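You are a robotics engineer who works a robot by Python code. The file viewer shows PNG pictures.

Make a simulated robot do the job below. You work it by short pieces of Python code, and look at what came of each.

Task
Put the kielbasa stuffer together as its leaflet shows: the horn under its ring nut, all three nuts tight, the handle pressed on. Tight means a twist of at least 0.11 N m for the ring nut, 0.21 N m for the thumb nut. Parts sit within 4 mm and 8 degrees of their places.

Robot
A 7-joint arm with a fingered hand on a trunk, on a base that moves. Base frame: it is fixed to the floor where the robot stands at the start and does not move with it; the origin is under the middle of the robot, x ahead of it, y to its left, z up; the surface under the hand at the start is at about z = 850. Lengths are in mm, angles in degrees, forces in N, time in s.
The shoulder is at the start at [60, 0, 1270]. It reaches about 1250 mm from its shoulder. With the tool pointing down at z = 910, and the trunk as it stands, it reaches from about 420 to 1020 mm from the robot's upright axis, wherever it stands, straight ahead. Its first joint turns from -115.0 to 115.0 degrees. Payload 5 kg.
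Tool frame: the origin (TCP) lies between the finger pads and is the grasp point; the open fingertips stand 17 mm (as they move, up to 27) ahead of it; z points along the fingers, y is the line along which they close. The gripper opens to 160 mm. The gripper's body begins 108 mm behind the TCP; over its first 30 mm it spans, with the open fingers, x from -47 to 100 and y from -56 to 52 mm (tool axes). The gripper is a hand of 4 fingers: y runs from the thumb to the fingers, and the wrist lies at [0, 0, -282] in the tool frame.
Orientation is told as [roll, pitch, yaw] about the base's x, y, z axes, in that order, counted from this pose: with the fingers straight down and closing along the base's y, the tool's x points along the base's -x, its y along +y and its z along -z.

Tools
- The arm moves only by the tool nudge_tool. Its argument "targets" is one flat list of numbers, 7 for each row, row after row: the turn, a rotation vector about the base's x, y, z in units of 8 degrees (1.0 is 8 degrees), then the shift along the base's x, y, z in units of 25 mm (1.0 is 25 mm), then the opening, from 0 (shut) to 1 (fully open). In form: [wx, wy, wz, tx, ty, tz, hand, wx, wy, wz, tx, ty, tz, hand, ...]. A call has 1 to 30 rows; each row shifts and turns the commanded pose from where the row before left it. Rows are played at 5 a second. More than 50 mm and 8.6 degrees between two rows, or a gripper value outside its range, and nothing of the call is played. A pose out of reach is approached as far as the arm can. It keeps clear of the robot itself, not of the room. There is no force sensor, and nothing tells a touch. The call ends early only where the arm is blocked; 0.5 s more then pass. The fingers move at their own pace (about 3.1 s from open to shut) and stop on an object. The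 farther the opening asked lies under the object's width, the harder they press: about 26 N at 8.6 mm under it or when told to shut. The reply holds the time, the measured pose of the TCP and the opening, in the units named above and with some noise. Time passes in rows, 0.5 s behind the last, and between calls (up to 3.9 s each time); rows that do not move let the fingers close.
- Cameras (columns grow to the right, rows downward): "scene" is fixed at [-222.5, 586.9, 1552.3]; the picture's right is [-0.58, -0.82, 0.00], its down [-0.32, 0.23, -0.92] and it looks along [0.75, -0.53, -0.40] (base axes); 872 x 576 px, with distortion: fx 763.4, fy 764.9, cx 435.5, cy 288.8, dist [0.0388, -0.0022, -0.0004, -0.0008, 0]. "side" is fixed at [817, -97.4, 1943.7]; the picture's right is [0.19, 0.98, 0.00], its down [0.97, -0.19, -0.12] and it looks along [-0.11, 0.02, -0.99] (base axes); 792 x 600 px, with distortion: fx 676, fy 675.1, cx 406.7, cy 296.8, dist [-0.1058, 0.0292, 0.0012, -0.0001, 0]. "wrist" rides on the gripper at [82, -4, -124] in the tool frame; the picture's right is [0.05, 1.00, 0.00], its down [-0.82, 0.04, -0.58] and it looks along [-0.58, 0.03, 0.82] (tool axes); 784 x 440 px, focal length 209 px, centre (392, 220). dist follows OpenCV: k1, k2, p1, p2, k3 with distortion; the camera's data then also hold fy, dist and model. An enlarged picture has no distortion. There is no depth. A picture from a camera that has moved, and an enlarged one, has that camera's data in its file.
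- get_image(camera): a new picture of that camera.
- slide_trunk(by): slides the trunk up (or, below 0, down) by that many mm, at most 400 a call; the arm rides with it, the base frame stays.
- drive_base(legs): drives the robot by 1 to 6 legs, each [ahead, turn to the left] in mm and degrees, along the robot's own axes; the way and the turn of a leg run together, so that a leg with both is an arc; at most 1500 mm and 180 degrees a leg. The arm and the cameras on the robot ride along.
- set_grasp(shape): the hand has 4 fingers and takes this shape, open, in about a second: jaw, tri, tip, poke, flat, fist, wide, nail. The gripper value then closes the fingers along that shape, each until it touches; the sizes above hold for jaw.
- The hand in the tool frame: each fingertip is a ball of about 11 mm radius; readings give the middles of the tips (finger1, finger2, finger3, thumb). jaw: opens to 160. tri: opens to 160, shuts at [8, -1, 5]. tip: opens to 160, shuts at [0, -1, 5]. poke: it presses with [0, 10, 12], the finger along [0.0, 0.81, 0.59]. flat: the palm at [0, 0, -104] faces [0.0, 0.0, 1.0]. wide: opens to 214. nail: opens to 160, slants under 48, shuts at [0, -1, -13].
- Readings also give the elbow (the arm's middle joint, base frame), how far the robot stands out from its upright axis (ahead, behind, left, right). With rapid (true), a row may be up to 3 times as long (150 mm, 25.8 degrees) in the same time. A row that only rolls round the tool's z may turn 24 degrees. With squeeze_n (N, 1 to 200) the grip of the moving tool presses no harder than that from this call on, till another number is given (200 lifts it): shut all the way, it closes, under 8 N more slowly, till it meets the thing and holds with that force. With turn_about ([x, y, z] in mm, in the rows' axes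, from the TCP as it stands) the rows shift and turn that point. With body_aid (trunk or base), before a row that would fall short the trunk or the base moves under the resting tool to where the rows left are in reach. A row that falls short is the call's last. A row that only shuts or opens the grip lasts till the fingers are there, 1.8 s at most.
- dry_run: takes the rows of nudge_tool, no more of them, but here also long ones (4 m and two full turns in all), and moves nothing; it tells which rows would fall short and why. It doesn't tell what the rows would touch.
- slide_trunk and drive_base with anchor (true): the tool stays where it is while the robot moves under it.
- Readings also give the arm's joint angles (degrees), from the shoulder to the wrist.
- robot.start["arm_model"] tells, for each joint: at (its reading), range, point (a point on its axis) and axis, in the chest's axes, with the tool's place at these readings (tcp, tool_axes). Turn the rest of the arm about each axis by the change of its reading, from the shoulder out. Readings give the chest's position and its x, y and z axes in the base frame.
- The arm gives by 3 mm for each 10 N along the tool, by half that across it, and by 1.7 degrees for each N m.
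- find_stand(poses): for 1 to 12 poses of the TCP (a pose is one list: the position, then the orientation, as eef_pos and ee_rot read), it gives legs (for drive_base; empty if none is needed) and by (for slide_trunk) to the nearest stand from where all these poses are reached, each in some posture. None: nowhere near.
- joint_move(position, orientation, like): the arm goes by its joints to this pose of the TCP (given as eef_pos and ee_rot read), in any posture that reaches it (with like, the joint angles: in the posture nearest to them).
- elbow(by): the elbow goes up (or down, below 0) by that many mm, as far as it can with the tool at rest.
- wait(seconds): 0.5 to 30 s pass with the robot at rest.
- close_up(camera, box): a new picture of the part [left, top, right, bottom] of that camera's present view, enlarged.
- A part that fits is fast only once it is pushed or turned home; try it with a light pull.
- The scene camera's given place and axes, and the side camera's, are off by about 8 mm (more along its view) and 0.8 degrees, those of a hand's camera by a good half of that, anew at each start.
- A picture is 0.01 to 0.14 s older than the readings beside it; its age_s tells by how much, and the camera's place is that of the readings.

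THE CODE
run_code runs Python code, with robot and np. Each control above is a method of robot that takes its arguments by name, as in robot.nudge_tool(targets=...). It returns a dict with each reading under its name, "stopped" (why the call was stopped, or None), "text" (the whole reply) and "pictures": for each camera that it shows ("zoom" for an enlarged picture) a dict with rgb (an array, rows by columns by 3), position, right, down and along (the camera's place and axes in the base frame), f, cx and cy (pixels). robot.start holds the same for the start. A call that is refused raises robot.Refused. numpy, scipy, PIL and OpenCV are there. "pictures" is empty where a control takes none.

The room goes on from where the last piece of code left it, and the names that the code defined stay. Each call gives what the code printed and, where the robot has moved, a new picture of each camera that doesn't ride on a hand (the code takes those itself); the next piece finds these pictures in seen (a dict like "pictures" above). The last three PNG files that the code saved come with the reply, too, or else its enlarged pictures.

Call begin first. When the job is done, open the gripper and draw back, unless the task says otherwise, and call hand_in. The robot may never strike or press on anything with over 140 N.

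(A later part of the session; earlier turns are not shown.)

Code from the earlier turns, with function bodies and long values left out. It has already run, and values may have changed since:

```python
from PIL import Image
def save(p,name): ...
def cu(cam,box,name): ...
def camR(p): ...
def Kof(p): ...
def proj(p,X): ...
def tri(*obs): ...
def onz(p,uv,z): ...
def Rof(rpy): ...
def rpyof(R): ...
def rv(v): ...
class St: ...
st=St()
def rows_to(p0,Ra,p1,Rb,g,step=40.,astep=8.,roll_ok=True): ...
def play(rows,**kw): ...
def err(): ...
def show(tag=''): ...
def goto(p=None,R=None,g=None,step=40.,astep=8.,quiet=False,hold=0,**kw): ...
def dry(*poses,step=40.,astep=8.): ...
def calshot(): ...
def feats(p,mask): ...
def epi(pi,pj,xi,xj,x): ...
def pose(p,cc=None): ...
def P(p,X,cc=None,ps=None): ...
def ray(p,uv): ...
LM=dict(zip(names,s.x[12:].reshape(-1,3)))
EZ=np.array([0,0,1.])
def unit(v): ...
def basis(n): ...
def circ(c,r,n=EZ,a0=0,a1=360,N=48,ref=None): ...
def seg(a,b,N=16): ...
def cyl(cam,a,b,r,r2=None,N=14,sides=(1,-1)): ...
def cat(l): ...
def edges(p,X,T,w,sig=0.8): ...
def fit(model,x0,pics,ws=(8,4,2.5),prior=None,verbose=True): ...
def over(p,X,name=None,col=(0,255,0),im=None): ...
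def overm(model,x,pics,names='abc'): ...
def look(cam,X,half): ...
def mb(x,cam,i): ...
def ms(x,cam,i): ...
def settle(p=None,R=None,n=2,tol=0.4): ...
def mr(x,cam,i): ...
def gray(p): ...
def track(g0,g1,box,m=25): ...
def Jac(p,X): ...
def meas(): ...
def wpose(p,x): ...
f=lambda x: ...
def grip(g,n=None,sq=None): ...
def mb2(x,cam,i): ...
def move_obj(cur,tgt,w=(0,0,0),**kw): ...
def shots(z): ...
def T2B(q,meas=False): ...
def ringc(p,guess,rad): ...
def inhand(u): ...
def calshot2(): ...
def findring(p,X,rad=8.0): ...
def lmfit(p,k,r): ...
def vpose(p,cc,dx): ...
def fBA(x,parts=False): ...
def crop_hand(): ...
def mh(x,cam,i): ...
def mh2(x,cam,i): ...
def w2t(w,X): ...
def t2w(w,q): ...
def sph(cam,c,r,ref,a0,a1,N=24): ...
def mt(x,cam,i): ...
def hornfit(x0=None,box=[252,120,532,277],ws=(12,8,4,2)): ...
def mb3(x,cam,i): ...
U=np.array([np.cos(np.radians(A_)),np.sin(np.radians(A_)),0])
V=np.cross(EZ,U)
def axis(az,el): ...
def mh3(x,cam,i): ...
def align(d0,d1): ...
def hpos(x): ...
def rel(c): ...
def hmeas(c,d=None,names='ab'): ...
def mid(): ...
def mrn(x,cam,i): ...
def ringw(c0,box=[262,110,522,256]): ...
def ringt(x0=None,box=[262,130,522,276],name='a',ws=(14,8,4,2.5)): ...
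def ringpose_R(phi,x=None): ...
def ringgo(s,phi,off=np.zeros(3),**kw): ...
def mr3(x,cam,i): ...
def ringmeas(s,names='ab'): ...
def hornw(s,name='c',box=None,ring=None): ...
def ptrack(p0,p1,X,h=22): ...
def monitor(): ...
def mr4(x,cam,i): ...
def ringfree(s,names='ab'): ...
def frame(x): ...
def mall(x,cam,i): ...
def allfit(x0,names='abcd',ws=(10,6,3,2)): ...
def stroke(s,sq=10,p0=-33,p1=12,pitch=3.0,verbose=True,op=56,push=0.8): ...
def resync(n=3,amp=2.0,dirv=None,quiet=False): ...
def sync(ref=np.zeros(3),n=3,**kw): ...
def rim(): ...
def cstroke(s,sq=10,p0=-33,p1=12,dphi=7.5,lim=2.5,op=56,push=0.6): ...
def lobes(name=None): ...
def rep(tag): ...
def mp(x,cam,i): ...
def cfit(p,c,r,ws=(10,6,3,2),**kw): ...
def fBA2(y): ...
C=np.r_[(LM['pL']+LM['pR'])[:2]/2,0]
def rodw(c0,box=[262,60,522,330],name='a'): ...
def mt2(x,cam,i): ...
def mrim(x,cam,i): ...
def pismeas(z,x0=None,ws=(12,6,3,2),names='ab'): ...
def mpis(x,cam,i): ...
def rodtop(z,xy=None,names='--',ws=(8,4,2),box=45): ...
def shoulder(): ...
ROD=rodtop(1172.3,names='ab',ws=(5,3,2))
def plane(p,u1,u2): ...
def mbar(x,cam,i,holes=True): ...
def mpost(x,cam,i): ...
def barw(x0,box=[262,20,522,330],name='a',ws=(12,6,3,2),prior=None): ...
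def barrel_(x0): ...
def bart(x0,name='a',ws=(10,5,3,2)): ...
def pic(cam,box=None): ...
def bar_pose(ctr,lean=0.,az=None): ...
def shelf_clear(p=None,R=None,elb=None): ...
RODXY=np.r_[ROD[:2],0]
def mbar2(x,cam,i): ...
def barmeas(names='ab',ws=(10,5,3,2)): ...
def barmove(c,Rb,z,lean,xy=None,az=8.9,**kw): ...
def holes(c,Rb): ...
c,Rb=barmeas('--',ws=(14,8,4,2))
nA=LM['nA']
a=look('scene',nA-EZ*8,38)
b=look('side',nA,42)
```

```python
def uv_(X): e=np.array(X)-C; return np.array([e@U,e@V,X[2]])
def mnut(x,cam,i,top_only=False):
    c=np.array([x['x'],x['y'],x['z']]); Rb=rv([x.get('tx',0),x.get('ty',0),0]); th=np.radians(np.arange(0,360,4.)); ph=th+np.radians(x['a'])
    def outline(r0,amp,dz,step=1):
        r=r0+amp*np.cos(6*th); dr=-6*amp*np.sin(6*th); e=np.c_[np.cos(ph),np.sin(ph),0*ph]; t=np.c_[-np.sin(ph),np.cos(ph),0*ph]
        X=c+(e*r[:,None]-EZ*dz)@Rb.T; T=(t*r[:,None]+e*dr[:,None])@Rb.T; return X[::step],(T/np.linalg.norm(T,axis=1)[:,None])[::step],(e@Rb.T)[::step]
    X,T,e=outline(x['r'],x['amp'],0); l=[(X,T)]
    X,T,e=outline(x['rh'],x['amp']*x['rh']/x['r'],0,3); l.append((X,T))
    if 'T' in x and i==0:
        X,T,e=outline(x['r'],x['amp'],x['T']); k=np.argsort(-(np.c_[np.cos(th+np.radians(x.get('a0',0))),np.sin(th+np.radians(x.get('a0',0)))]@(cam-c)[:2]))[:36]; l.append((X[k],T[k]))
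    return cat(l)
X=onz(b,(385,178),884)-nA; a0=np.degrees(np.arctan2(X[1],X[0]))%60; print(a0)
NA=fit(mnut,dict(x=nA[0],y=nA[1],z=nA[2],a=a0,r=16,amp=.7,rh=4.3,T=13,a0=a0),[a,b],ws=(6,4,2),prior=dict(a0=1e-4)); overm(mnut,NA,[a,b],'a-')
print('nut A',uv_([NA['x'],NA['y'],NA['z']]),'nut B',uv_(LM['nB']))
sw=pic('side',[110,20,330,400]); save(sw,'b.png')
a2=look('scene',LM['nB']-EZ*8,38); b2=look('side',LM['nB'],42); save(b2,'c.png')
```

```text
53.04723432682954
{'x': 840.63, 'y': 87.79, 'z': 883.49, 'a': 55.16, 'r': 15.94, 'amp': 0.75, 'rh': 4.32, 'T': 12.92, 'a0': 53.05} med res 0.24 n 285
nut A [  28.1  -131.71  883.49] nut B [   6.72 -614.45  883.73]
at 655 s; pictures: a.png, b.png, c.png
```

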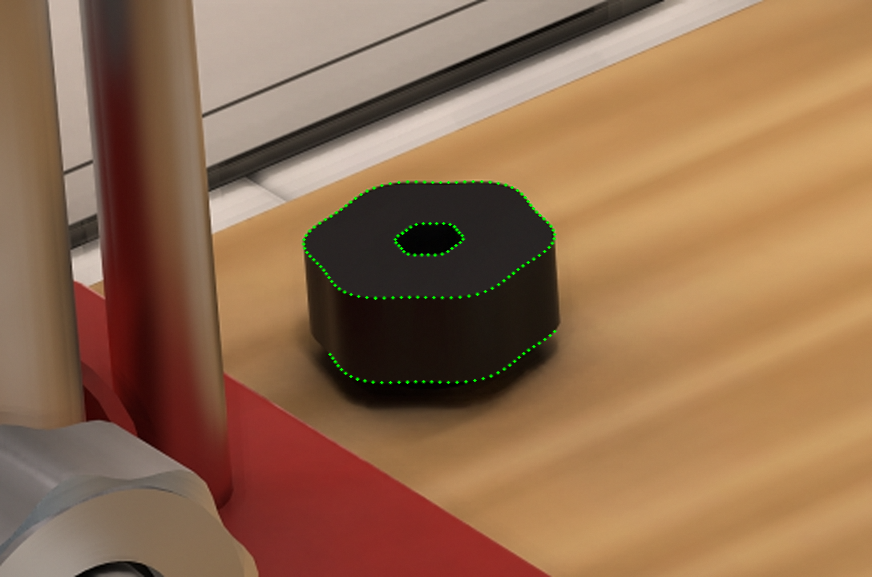

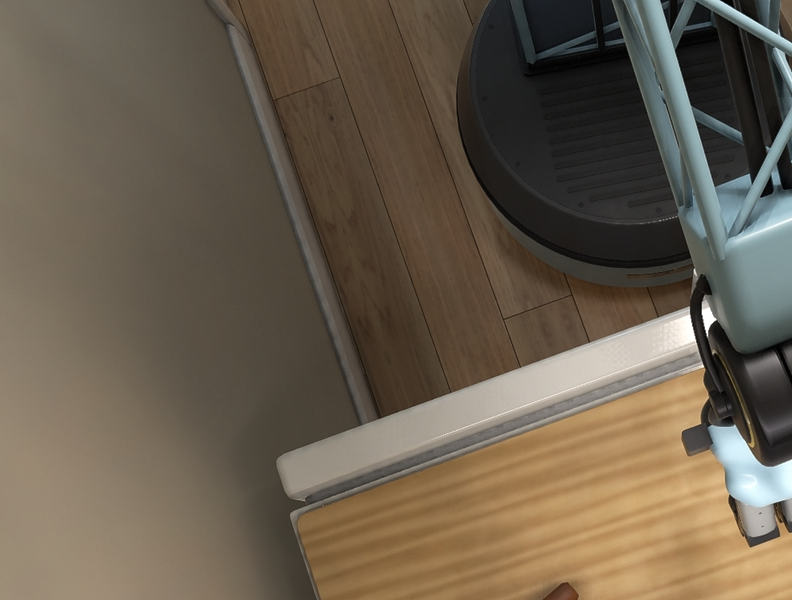

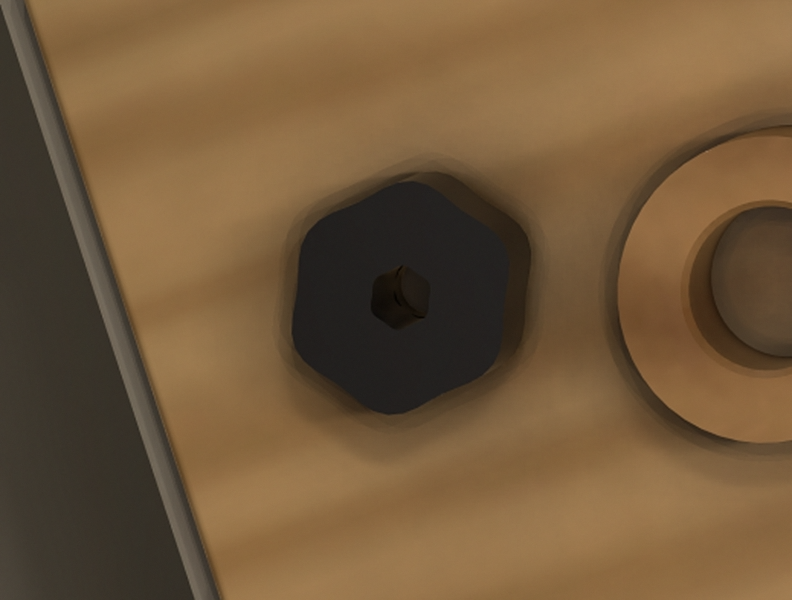

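```python
s=pic('scene'); t=pic('side'); w=pic('wrist')
save(s,'a.png'); save(t,'b.png'); save(w,'c.png')
show(); print(st.r['text'])
```

```text
pos [ 738.8   -6.6 1138.4] rpy [  0.2   0.1 -81.1] open 61.6 | err [0.7  1.17 0.87] [ 0.  0. -0.] | J [ 16.9  31.9  21.5  99.1 -14.1  51.4   1.7]
clock: 655.1
eef_pos: [738.8, -6.6, 1138.4]
ee_rot: [0.2, 0.1, -81.1]
opening: 61.6
shape: jaw
fingertips: [[30.1, 40.9, 5.5], [-0.4, 40.5, 5.9], [-30.3, 40.7, 5.6], [-0.4, -43.8, 4.3]]
joint angles: [16.9, 31.9, 21.5, 99.1, -14.1, 51.4, 1.7]
elbow: [356.5, -68.4, 1673.0]
joints allow a turn about the tool's z of: [230.0, -210.0]
trunk travel left (down, up): [-626.0, 364.0]
robot x, y, heading: [6.6, -1.7, 0.1]
stands out: [823.0, 310.0, 350.0, 350.0]
chest position: [4.8, 0.2, 1270.9]
chest axes: [[1.0, 0.0038, -0.0002], [-0.0038, 1.0, 0.0], [0.0002, 0.0, 1.0]]
at 655 s; pictures: a.png, b.png, c.png
```

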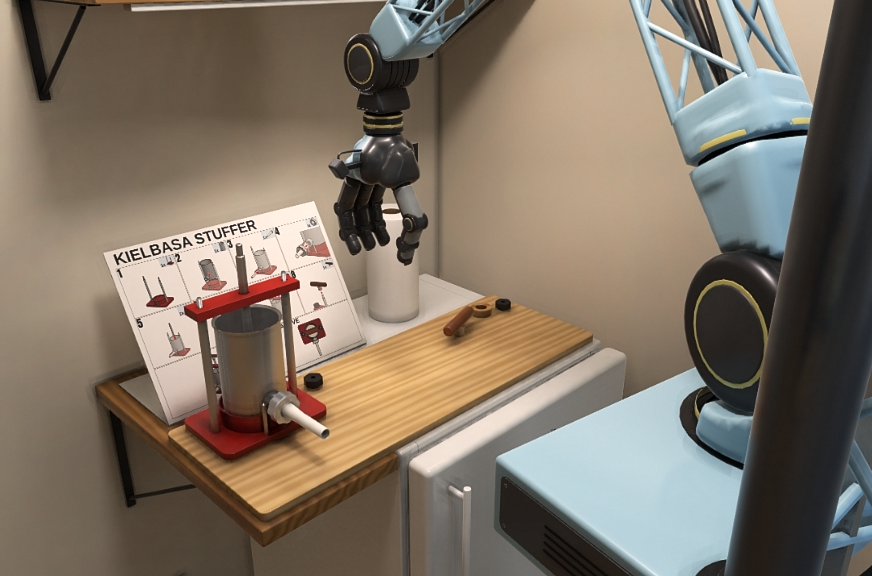

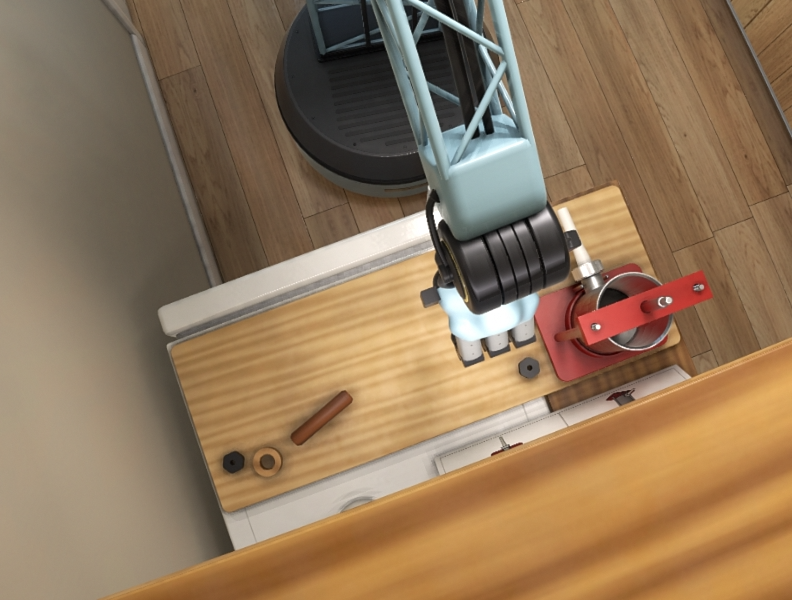

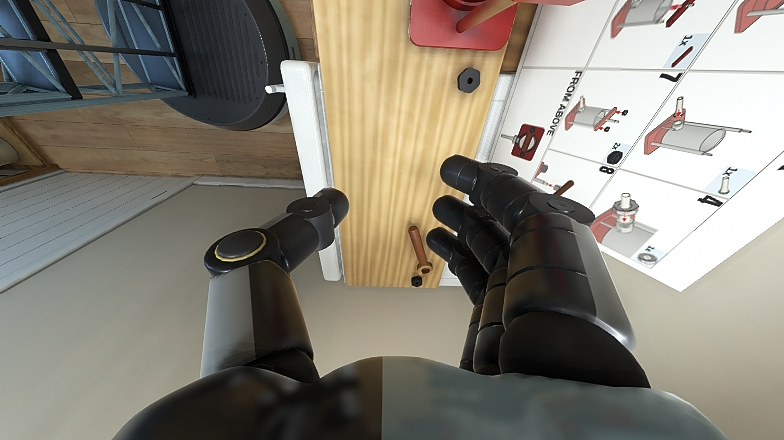

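```python
print(sw['rgb'].shape, sw.get('f'))
for uv in [(247,25),(381,417)]:
    print('floor edge',uv_(onz(sw,uv,0)))
for uv in [(228,25),(360,425)]:
    print('skirting top',[uv_(onz(sw,uv,z)).round(0) for z in (60,100)])
# wall corner in scene
for uv in [(436,60),(438,260)]:
    o,v=ray(s,uv); print(uv,[uv_(o+v*((Uv-(o-C)@U)/(v@U))).round(0) for Uv in (250,280,310)])
a=look('scene',LM['nB'],45); b=look('side',LM['nB'],45)
save(a,'a.png'); save(b,'b.png')
h=look('scene',(845,-240,900),70); save(h,'c.png')
```

```text
(600, 792, 3) 1030.4
floor edge [-1316.64  -728.79     0.  ]
floor edge [-470.94 -724.29    0.  ]
skirting top [array([-1289.,  -751.,    60.]), array([-1262.,  -741.,   100.])]
skirting top [array([-456., -753.,   60.]), array([-447., -743.,  100.])]
(436, 60) [array([ 250., -651., 1355.]), array([ 280., -681., 1350.]), array([ 310., -710., 1345.])]
(438, 260) [array([ 250., -659.,  897.]), array([ 280., -689.,  880.]), array([ 310., -719.,  864.])]
at 655 s; pictures: a.png, b.png, c.png
```

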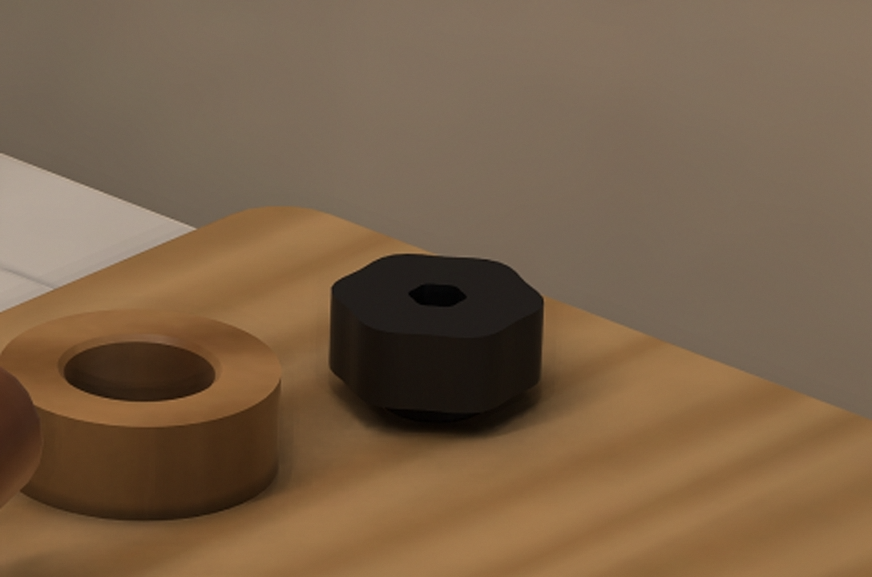

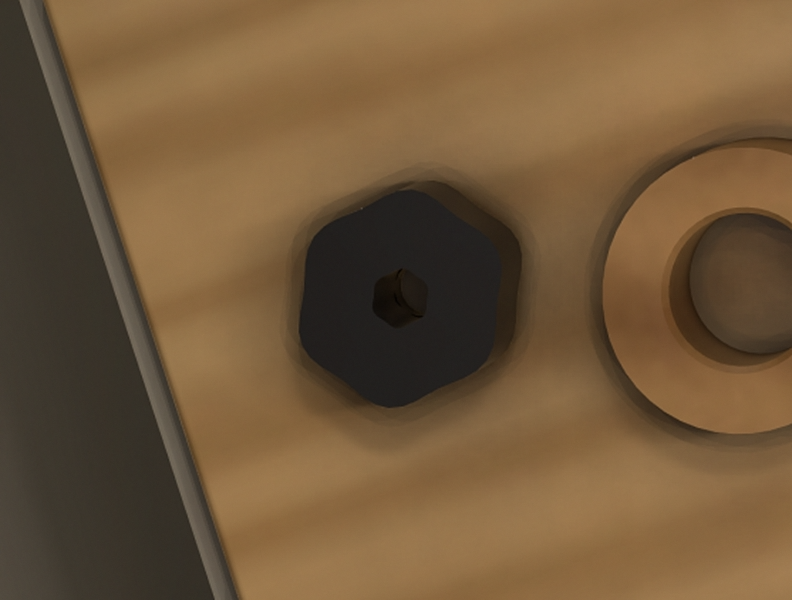

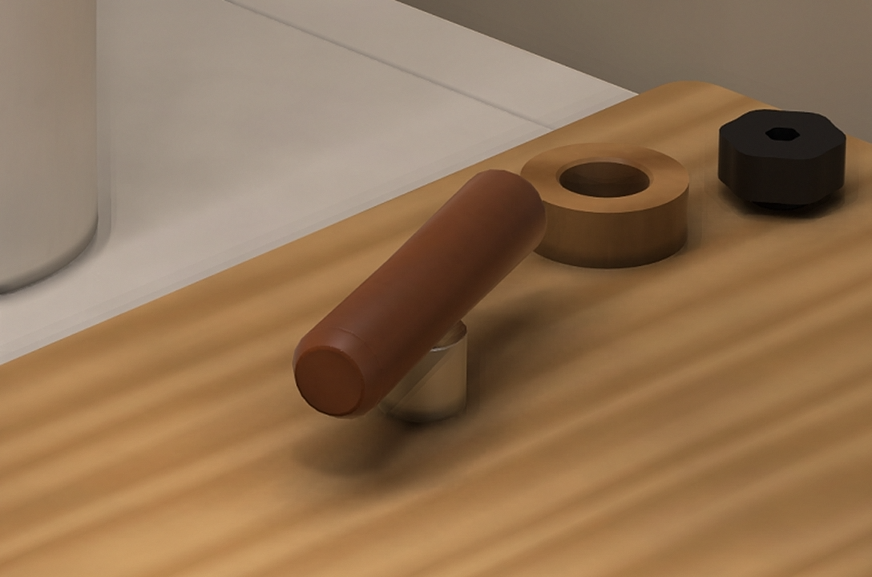

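```python
print(NA)
c0=onz(b,(400,298),883.6); print(c0, tri((a,(437,295)),(b,(400,298))))
lb=[onz(b,uv,883.6)-c0 for uv in [(410,189),(392,408),(497,250),(301,345)]]
print([round(float(np.degrees(np.arctan2(l[1],l[0])))%60,1) for l in lb])
a0_=float(np.degrees(np.arctan2(lb[1][1],lb[1][0])))%60
Xb,_=tri((a,(437,295)),(b,(400,298)))
NB=fit(mnut,dict(x=Xb[0],y=Xb[1],z=Xb[2],a=a0_,r=15.94,amp=.75,rh=4.3),[a,b],ws=(10,6,4))
overm(mnut,NB,[a,b],'ab')
nB=np.array([NB['x'],NB['y'],NB['z']])
for yw in (-125,-140):
    dry((nB+EZ*120,[0,0,yw]),(nB+EZ*2,[0,0,yw]))
```

```text
{'x': 840.63, 'y': 87.79, 'z': 883.49, 'a': 55.16, 'r': 15.94, 'amp': 0.75, 'rh': 4.32, 'T': 12.92, 'a0': 53.05}
[ 895.35 -392.31  883.6 ] (array([ 895.36, -392.59,  882.83]), [0.1, 0.1])
[45.3, 46.4, 45.0, 44.1]
{'x': 895.38, 'y': -392.6, 'z': 882.83, 'a': 44.39, 'r': 15.94, 'amp': 0.75, 'rh': 4.31} med res 0.24 n 243
every row is in reach
fingertips at the last pose, as now bent (base frame): [[946.0, -391.0, 880.0], [928.0, -416.0, 880.0], [911.0, -440.0, 880.0], [859.0, -367.0, 882.0]]
every row is in reach
fingertips at the last pose, as now bent (base frame): [[944.0, -404.0, 880.0], [921.0, -424.0, 880.0], [898.0, -443.0, 880.0], [866.0, -359.0, 882.0]]
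at 655 s; pictures: scene, side, a.png, b.png
```

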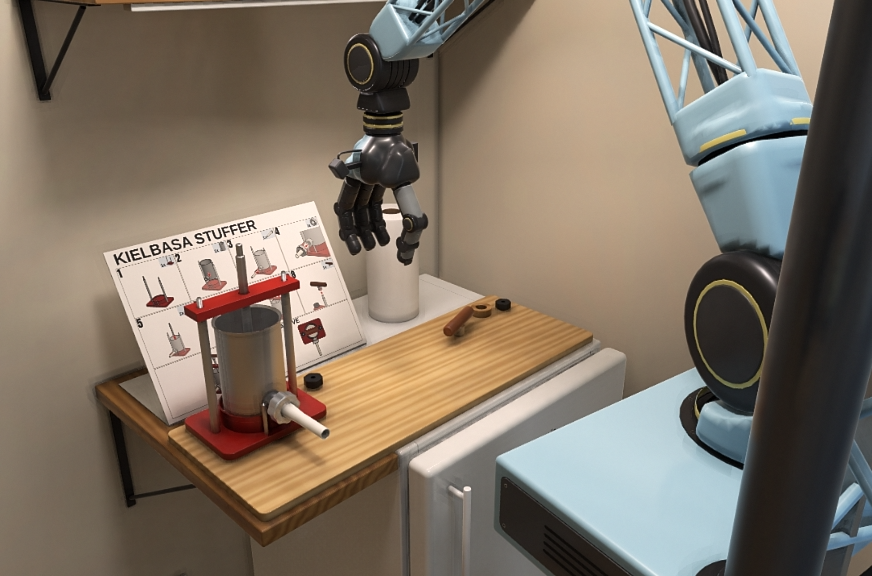

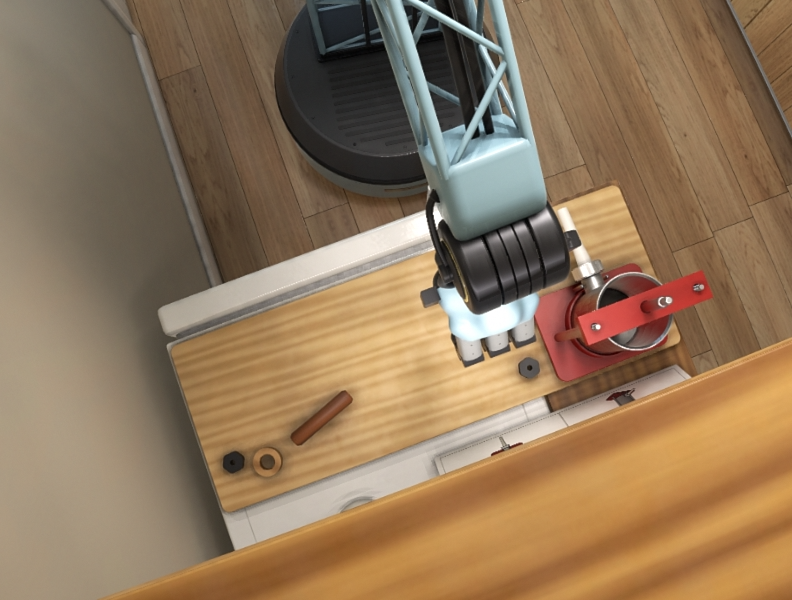

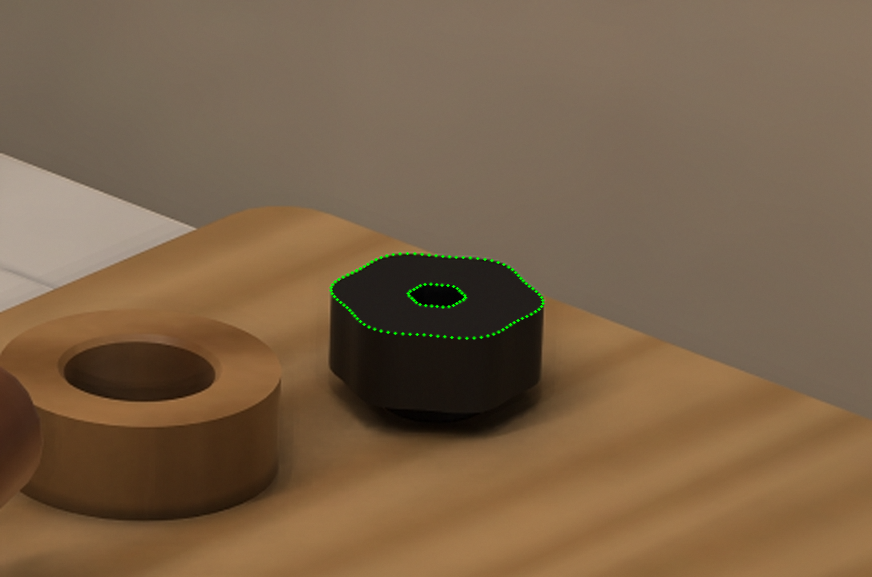

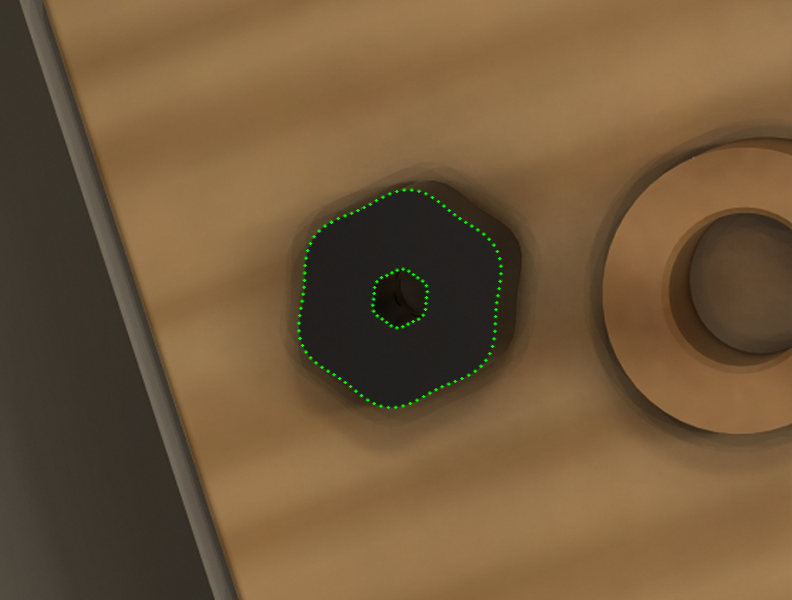

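```python
PINCH=np.array([-0.4,-1.3,5.2])
def Rdown(yaw,pre=-1.6): return Rof([0,0,yaw])@rv([pre,0,0])
Rn=Rdown(-135.6)
print('tips z',[(Rn@np.array(q))[2].round(2) for q in [(0,26,5.9),(0,-28,4.3)]])
def tcp_for(X,R): return np.array(X)-R@PINCH
goto(np.array([800,-250,1100.]),Rn,g=46/160,quiet=True)
goto(tcp_for(nB+EZ*45,Rn),Rn,hold=2)
print(st.r['elbow'],st.r['fingertips'])
w1=look('wrist',nB,45); a=look('scene',nB+EZ*20,60)
over(w1,mnut(NB,pose(w1)[0],1)[0],'a.png'); save(a,'b.png')
```

```text
tips z [np.float64(-5.17), np.float64(-5.08)]
 pos [ 896.3 -392.9  934.1] rpy [   1.3    0.  -135.6] open 46.7 | err [-0.17  0.24  1.04] [0.21 0.21 0.  ] | J [27.5 71.   5.6 47.  -6.5 61.  23.2]
[496.0, -217.3, 1393.9] [[30.1, 34.2, 5.8], [1.4, 33.8, 5.6], [-30.3, 33.5, 5.7], [0.2, -34.4, 3.6]]
at 659 s; pictures: scene, side, a.png, b.png
```

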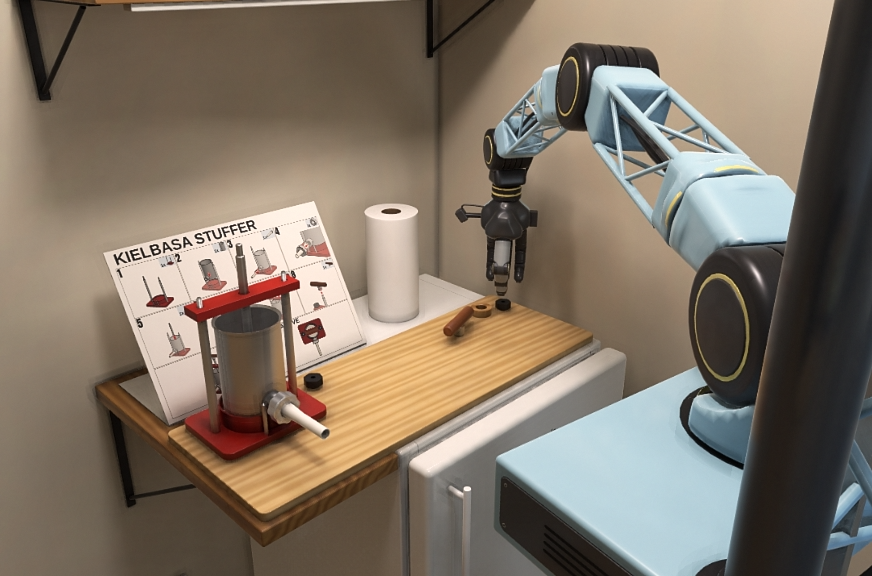

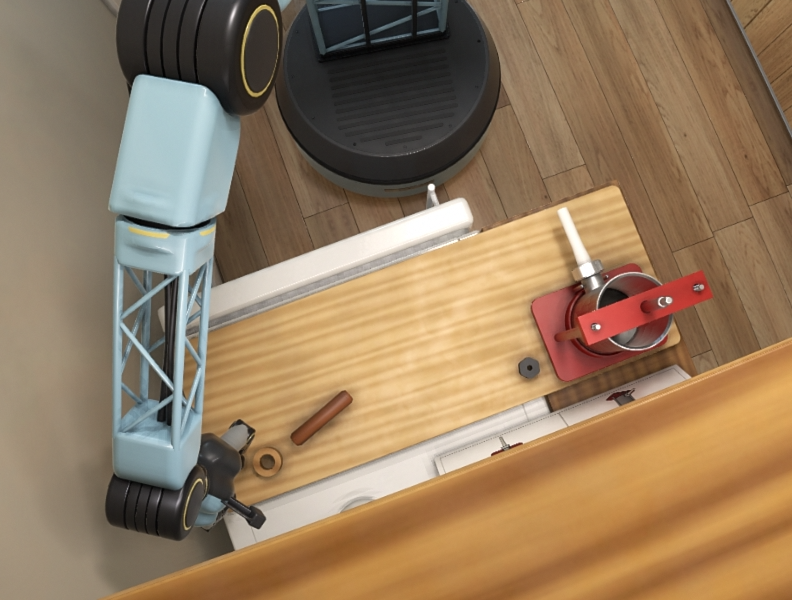

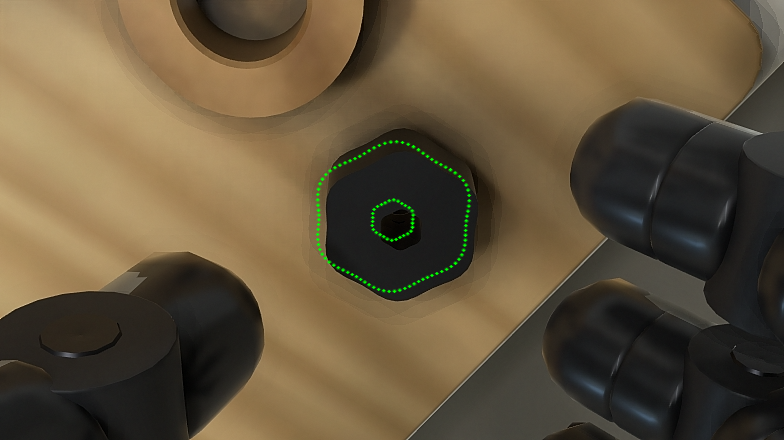

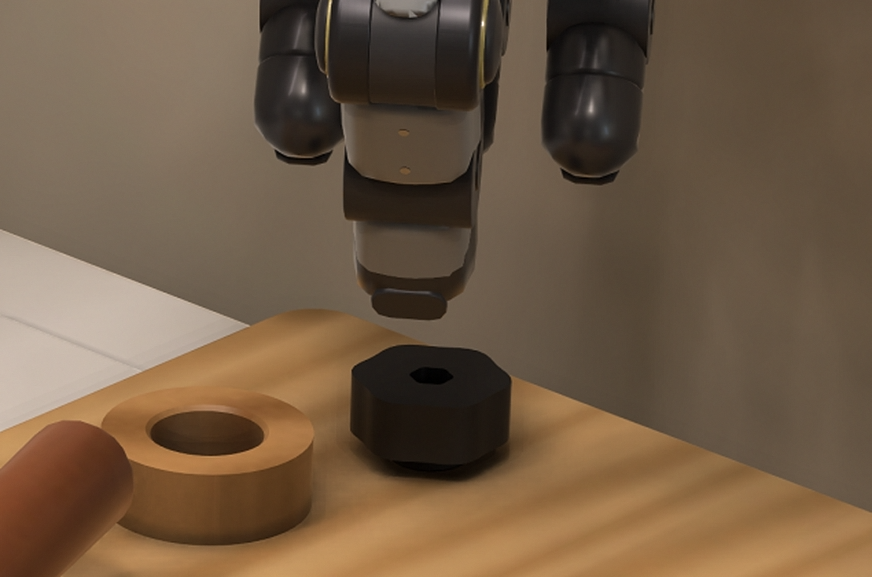

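```python
sync()
goto(tcp_for(nB+EZ*22,Rn),Rn,hold=2,quiet=True)
def wnut(X0,ang,n=2,prior=None,name=None,ws=(16,8,4,2.5),free_tilt=False):
    out=[]
    for k in range(n):
        w=look('wrist',X0,36)
        x0=dict(x=X0[0],y=X0[1],z=X0[2],a=ang,r=15.94,amp=.75,rh=4.31)
        pr=dict(r=1e-3,amp=1e-3,rh=1e-3); pr.update(prior or {})
        if free_tilt: x0.update(tx=0,ty=0)
        x=fit(mnut,x0,[w],ws=ws,prior=pr,verbose=False)
        q=w2t(w,[x['x'],x['y'],x['z']]); out.append(q)
        print('tool',q,'cmd-frame',T2B(q),'a',x['a'],x.get('tx'),x.get('ty'))
    if name: overm(mnut,x,[w],name)
    return np.mean(out,0),x,w
q,x,w=wnut(nB+np.array([-0.3,-2.4,0]),44.4,name='a')
a=look('scene',nB+EZ*10,45)
tips=[T2B(t) for t in st.r['fingertips']]
im=over(a,mnut(NB,pose(a)[0],0)[0])
for t_ in tips: im=over(a,sph(t_,11,pose(a)[0])[0],im=im,col=(255,0,0))
Image.fromarray(im).save('b.png')
```

```text
free-air error (U,V,z) [-0.87  0.76 -0.23] rot [0.24 0.17 0.  ]
tool [-1.71 -2.12 26.59] cmd-frame [ 894.29 -393.36  883.42] a 44.2 None None
tool [-1.73 -2.12 26.62] cmd-frame [ 894.27 -393.37  883.39] a 44.22 None None
Traceback (most recent call last):
  File "code105", line 20, in <module>
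    for t_ in tips: im=over(a,sph(t_,11,pose(a)[0])[0],im=im,col=(255,0,0))
                              ~~~^^^^^^^^^^^^^^^^^^
TypeError: sph() missing 3 required positional arguments: 'ref', 'a0', and 'a1'
at 663 s; pictures: scene, side, a.png
```

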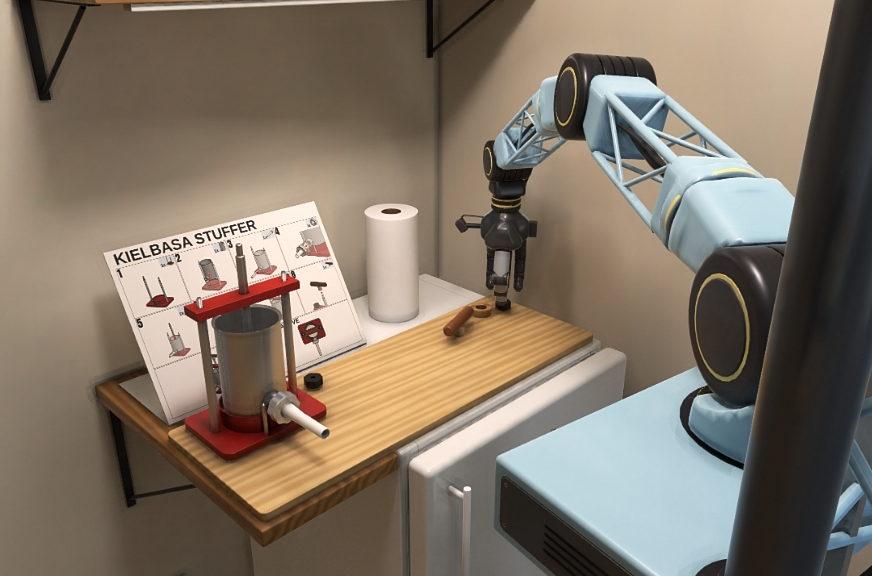

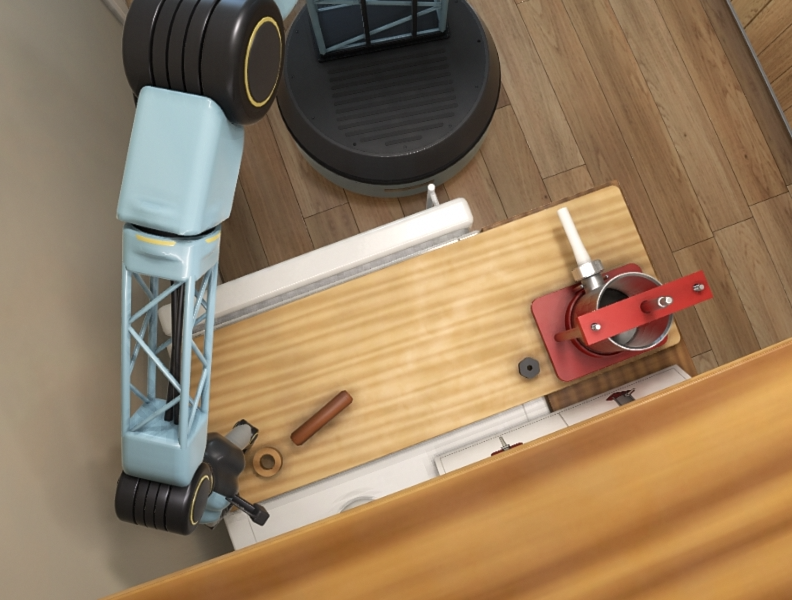

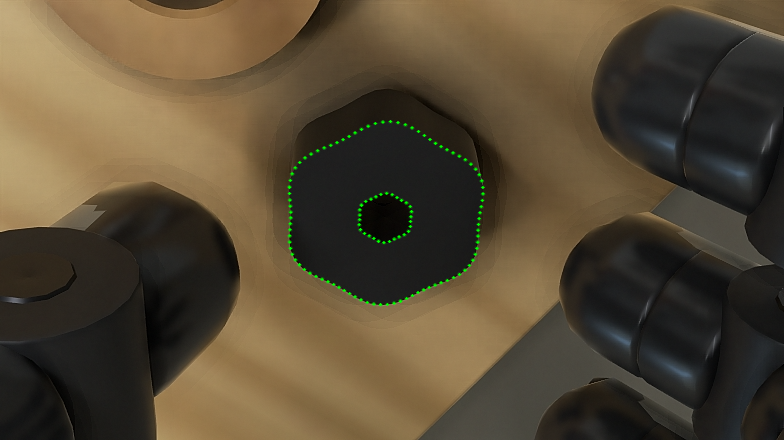

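```python
nBc=np.array([894.28,-393.36,883.4])
Rn=Rdown(-135.8)
goto(tcp_for(nBc+EZ*8,Rn),Rn,g=41/160,quiet=True,hold=1)
goto(tcp_for(nBc-EZ*2.8,Rn),Rn,step=4,hold=2)
q,x,w=wnut(nBc,44.2,n=1,name='a')
a=look('scene',nBc,32); save(a,'b.png')
print(st.r['fingertips'])
```

```text
pos [ 894.7 -393.1  888.1] rpy [   1.8    0.1 -135.6] open 41.5 | err [-0.67  0.81  2.27] [-0.07 -0.21  0.2 ] | J [27.4 74.3  5.2 46.3 -6.4 57.9 23. ]
tool [ 0.91 -1.05  2.76] cmd-frame [ 895.35 -392.58  883.05] a 44.26 None None
[[30.1, 31.0, 6.4], [0.4, 31.1, 6.2], [-30.4, 31.0, 5.5], [0.6, -33.3, 4.3]]
at 665 s; pictures: scene, side, a.png, b.png
```

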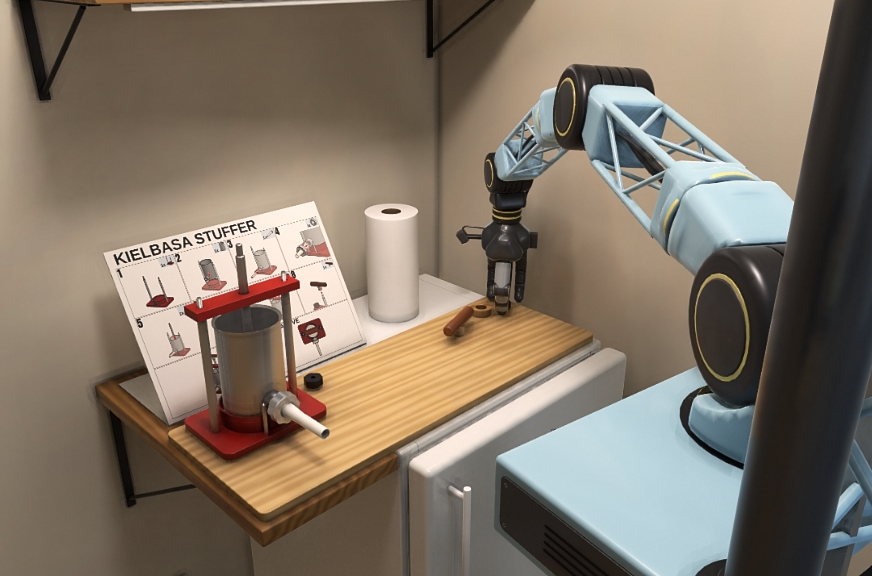

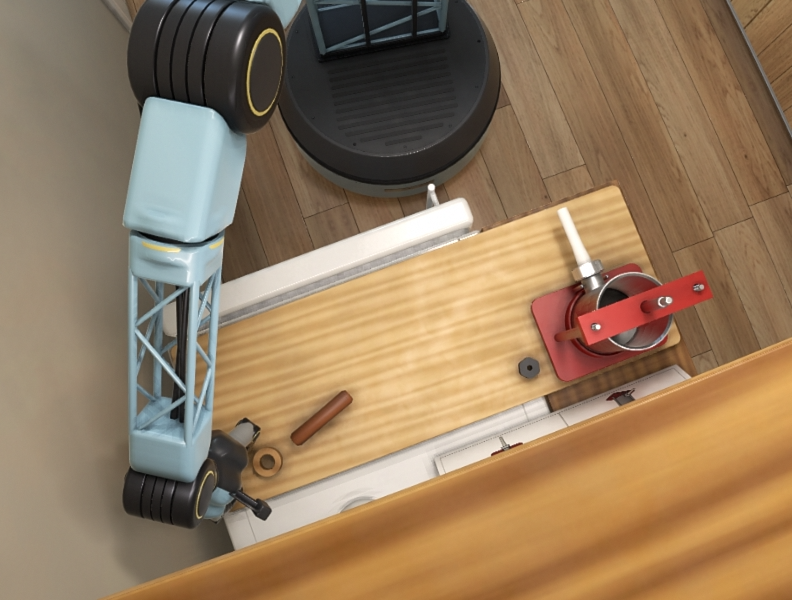

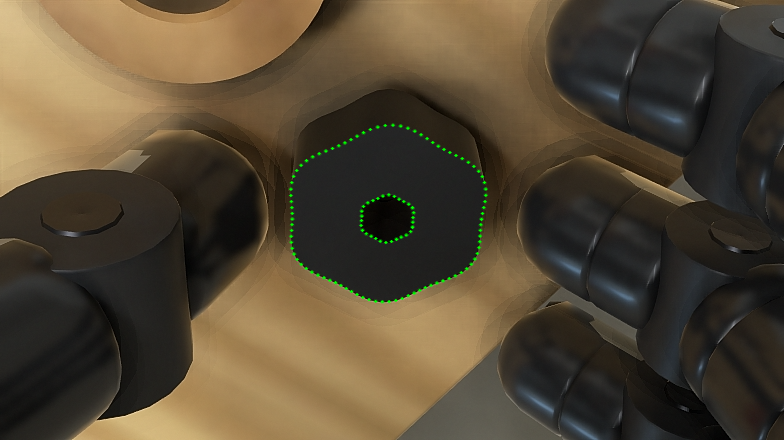

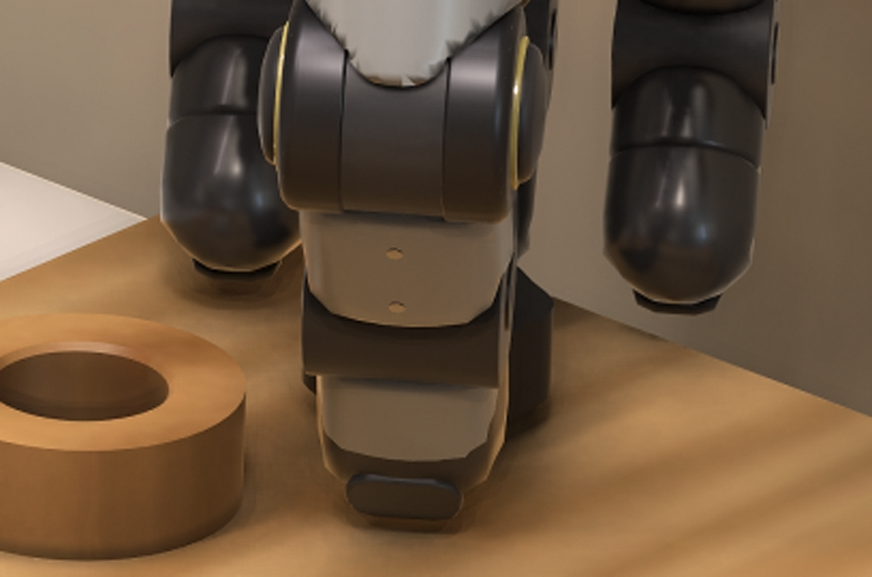

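```python
goto(st.p+st.R@np.array([1.0,0.1,0.4]),quiet=True,hold=1)
q,x,w=wnut(T2B([0,-1.1,2.4]),44.2,n=1)
grip(20/160,n=4,sq=8)
q,x,w=wnut(T2B([0,-1.1,2.4]),44.2,n=1,name='a',free_tilt=True)
goto(st.p+EZ*16,step=6,hold=1)
q,x,w=wnut(T2B([0,-1.1,2.4]),44.2,n=1,name='b',free_tilt=True)
a=look('scene',T2B([0,0,10]),32); save(a,'c.png')
```

```text
tool [-0.02 -0.55  2.29] cmd-frame [ 895.81 -392.96  883.13] a 44.31 None None
open 25.4 tips [[30.3, 18.8, 5.0], [0.3, 24.8, 7.6], [-30.1, 19.3, 4.8], [-0.1, -23.4, 2.7]]
tool [0.15 1.81 1.48] cmd-frame [ 897.57 -394.51  884.01] a 45.64 2.09 1.37
 pos [ 897.  -393.   903.6] rpy [   1.8    0.1 -135.6] open 25.4 | err [0.83 0.29 2.16] [-0.07 -0.21  0.2 ] | J [27.4 73.1  5.2 46.6 -6.3 58.7 23.1]
tool [0.38 1.74 1.16] cmd-frame [ 897.68 -394.3   900.33] a 45.55 2.35 1.06
at 668 s; pictures: scene, side, a.png, b.png, c.png
```

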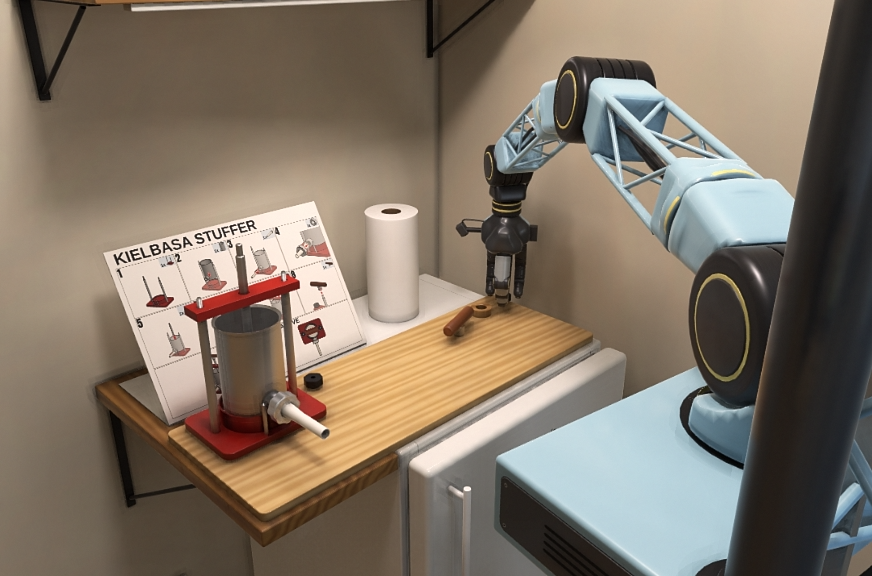

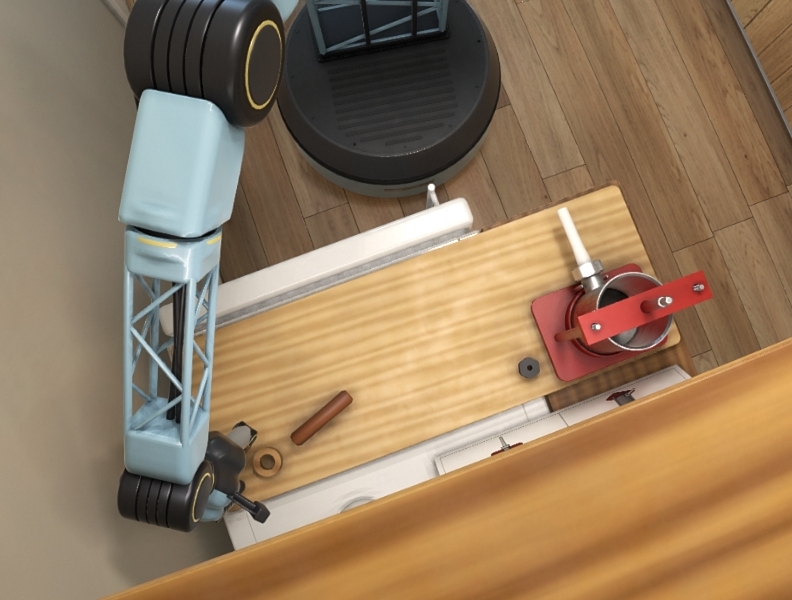

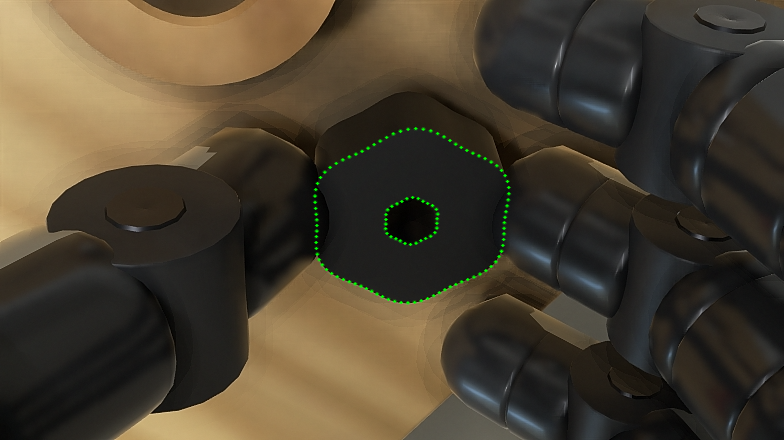

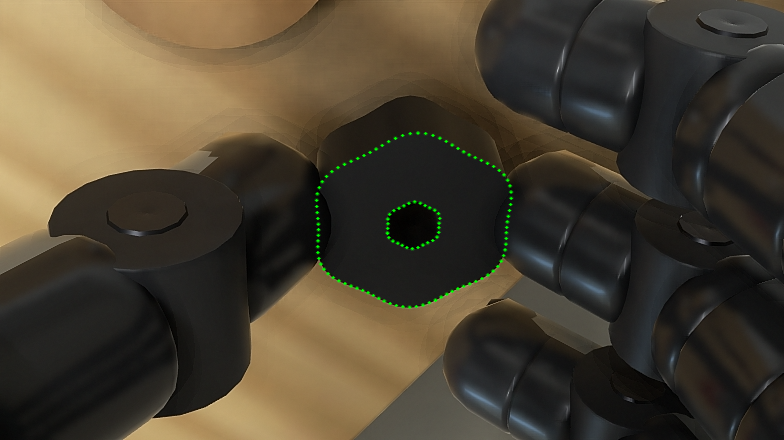

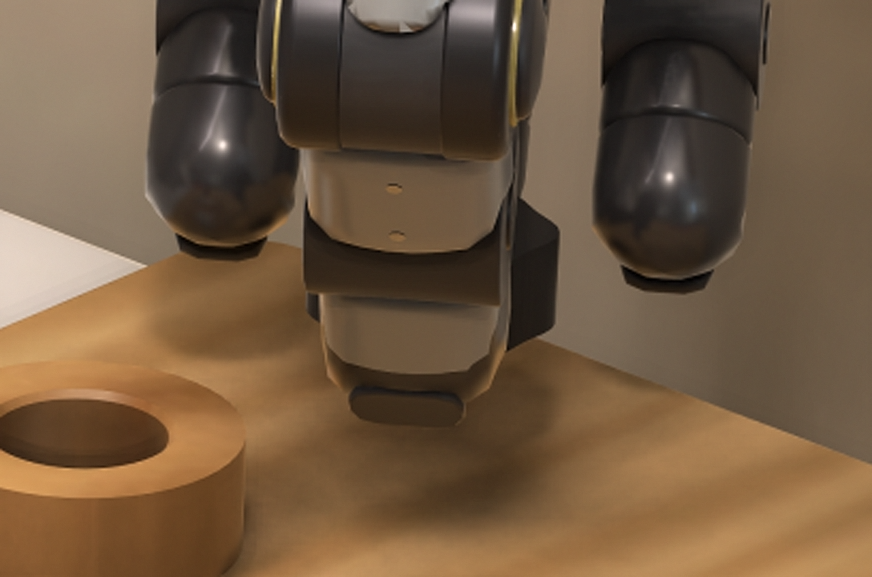

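```python
goto(st.p+EZ*60,step=15,quiet=True)
def UV(u,v,z): return np.array([*(C+u*U+v*V)[:2],z])
goto(UV(-90,-400,1060),Rdown(-100),step=25,quiet=True)
goto(UV(-115,-180,1150),Rdown(-70),step=25,quiet=True)
goto(UV(-115,72,1150),Rdown(-30),step=25,hold=1)
print(st.r['elbow'],shelf_clear(), st.r['fingertips'])
NQ=np.array([0.38,1.74,1.16])
q,x,w=wnut(T2B(NQ),45.5+105.8,n=1,name='a',free_tilt=True)
a=look('scene',T2B([0,0,10]),32); save(a,'b.png')
```

```text
pos [ 667.3  264.7 1150.3] rpy [  1.6   0.  -30.2] open 25.4 | err [-0.28 -2.05  0.3 ] [ 0.  -0.  -0.2] | J [  4.2  32.1  36.5 102.1 -22.6  51.9 -17.8]
[360.0, 6.4, 1678.0] (117.6, 39.9) [[30.3, 18.8, 5.0], [-0.3, 23.8, 6.2], [-30.1, 19.3, 4.8], [-0.1, -23.4, 2.7]]
tool [0.01 1.52 1.6 ] cmd-frame [ 668.35  268.12 1148.44] a 151.19 -1.82 0.91
at 677 s; pictures: scene, side, a.png, b.png
```

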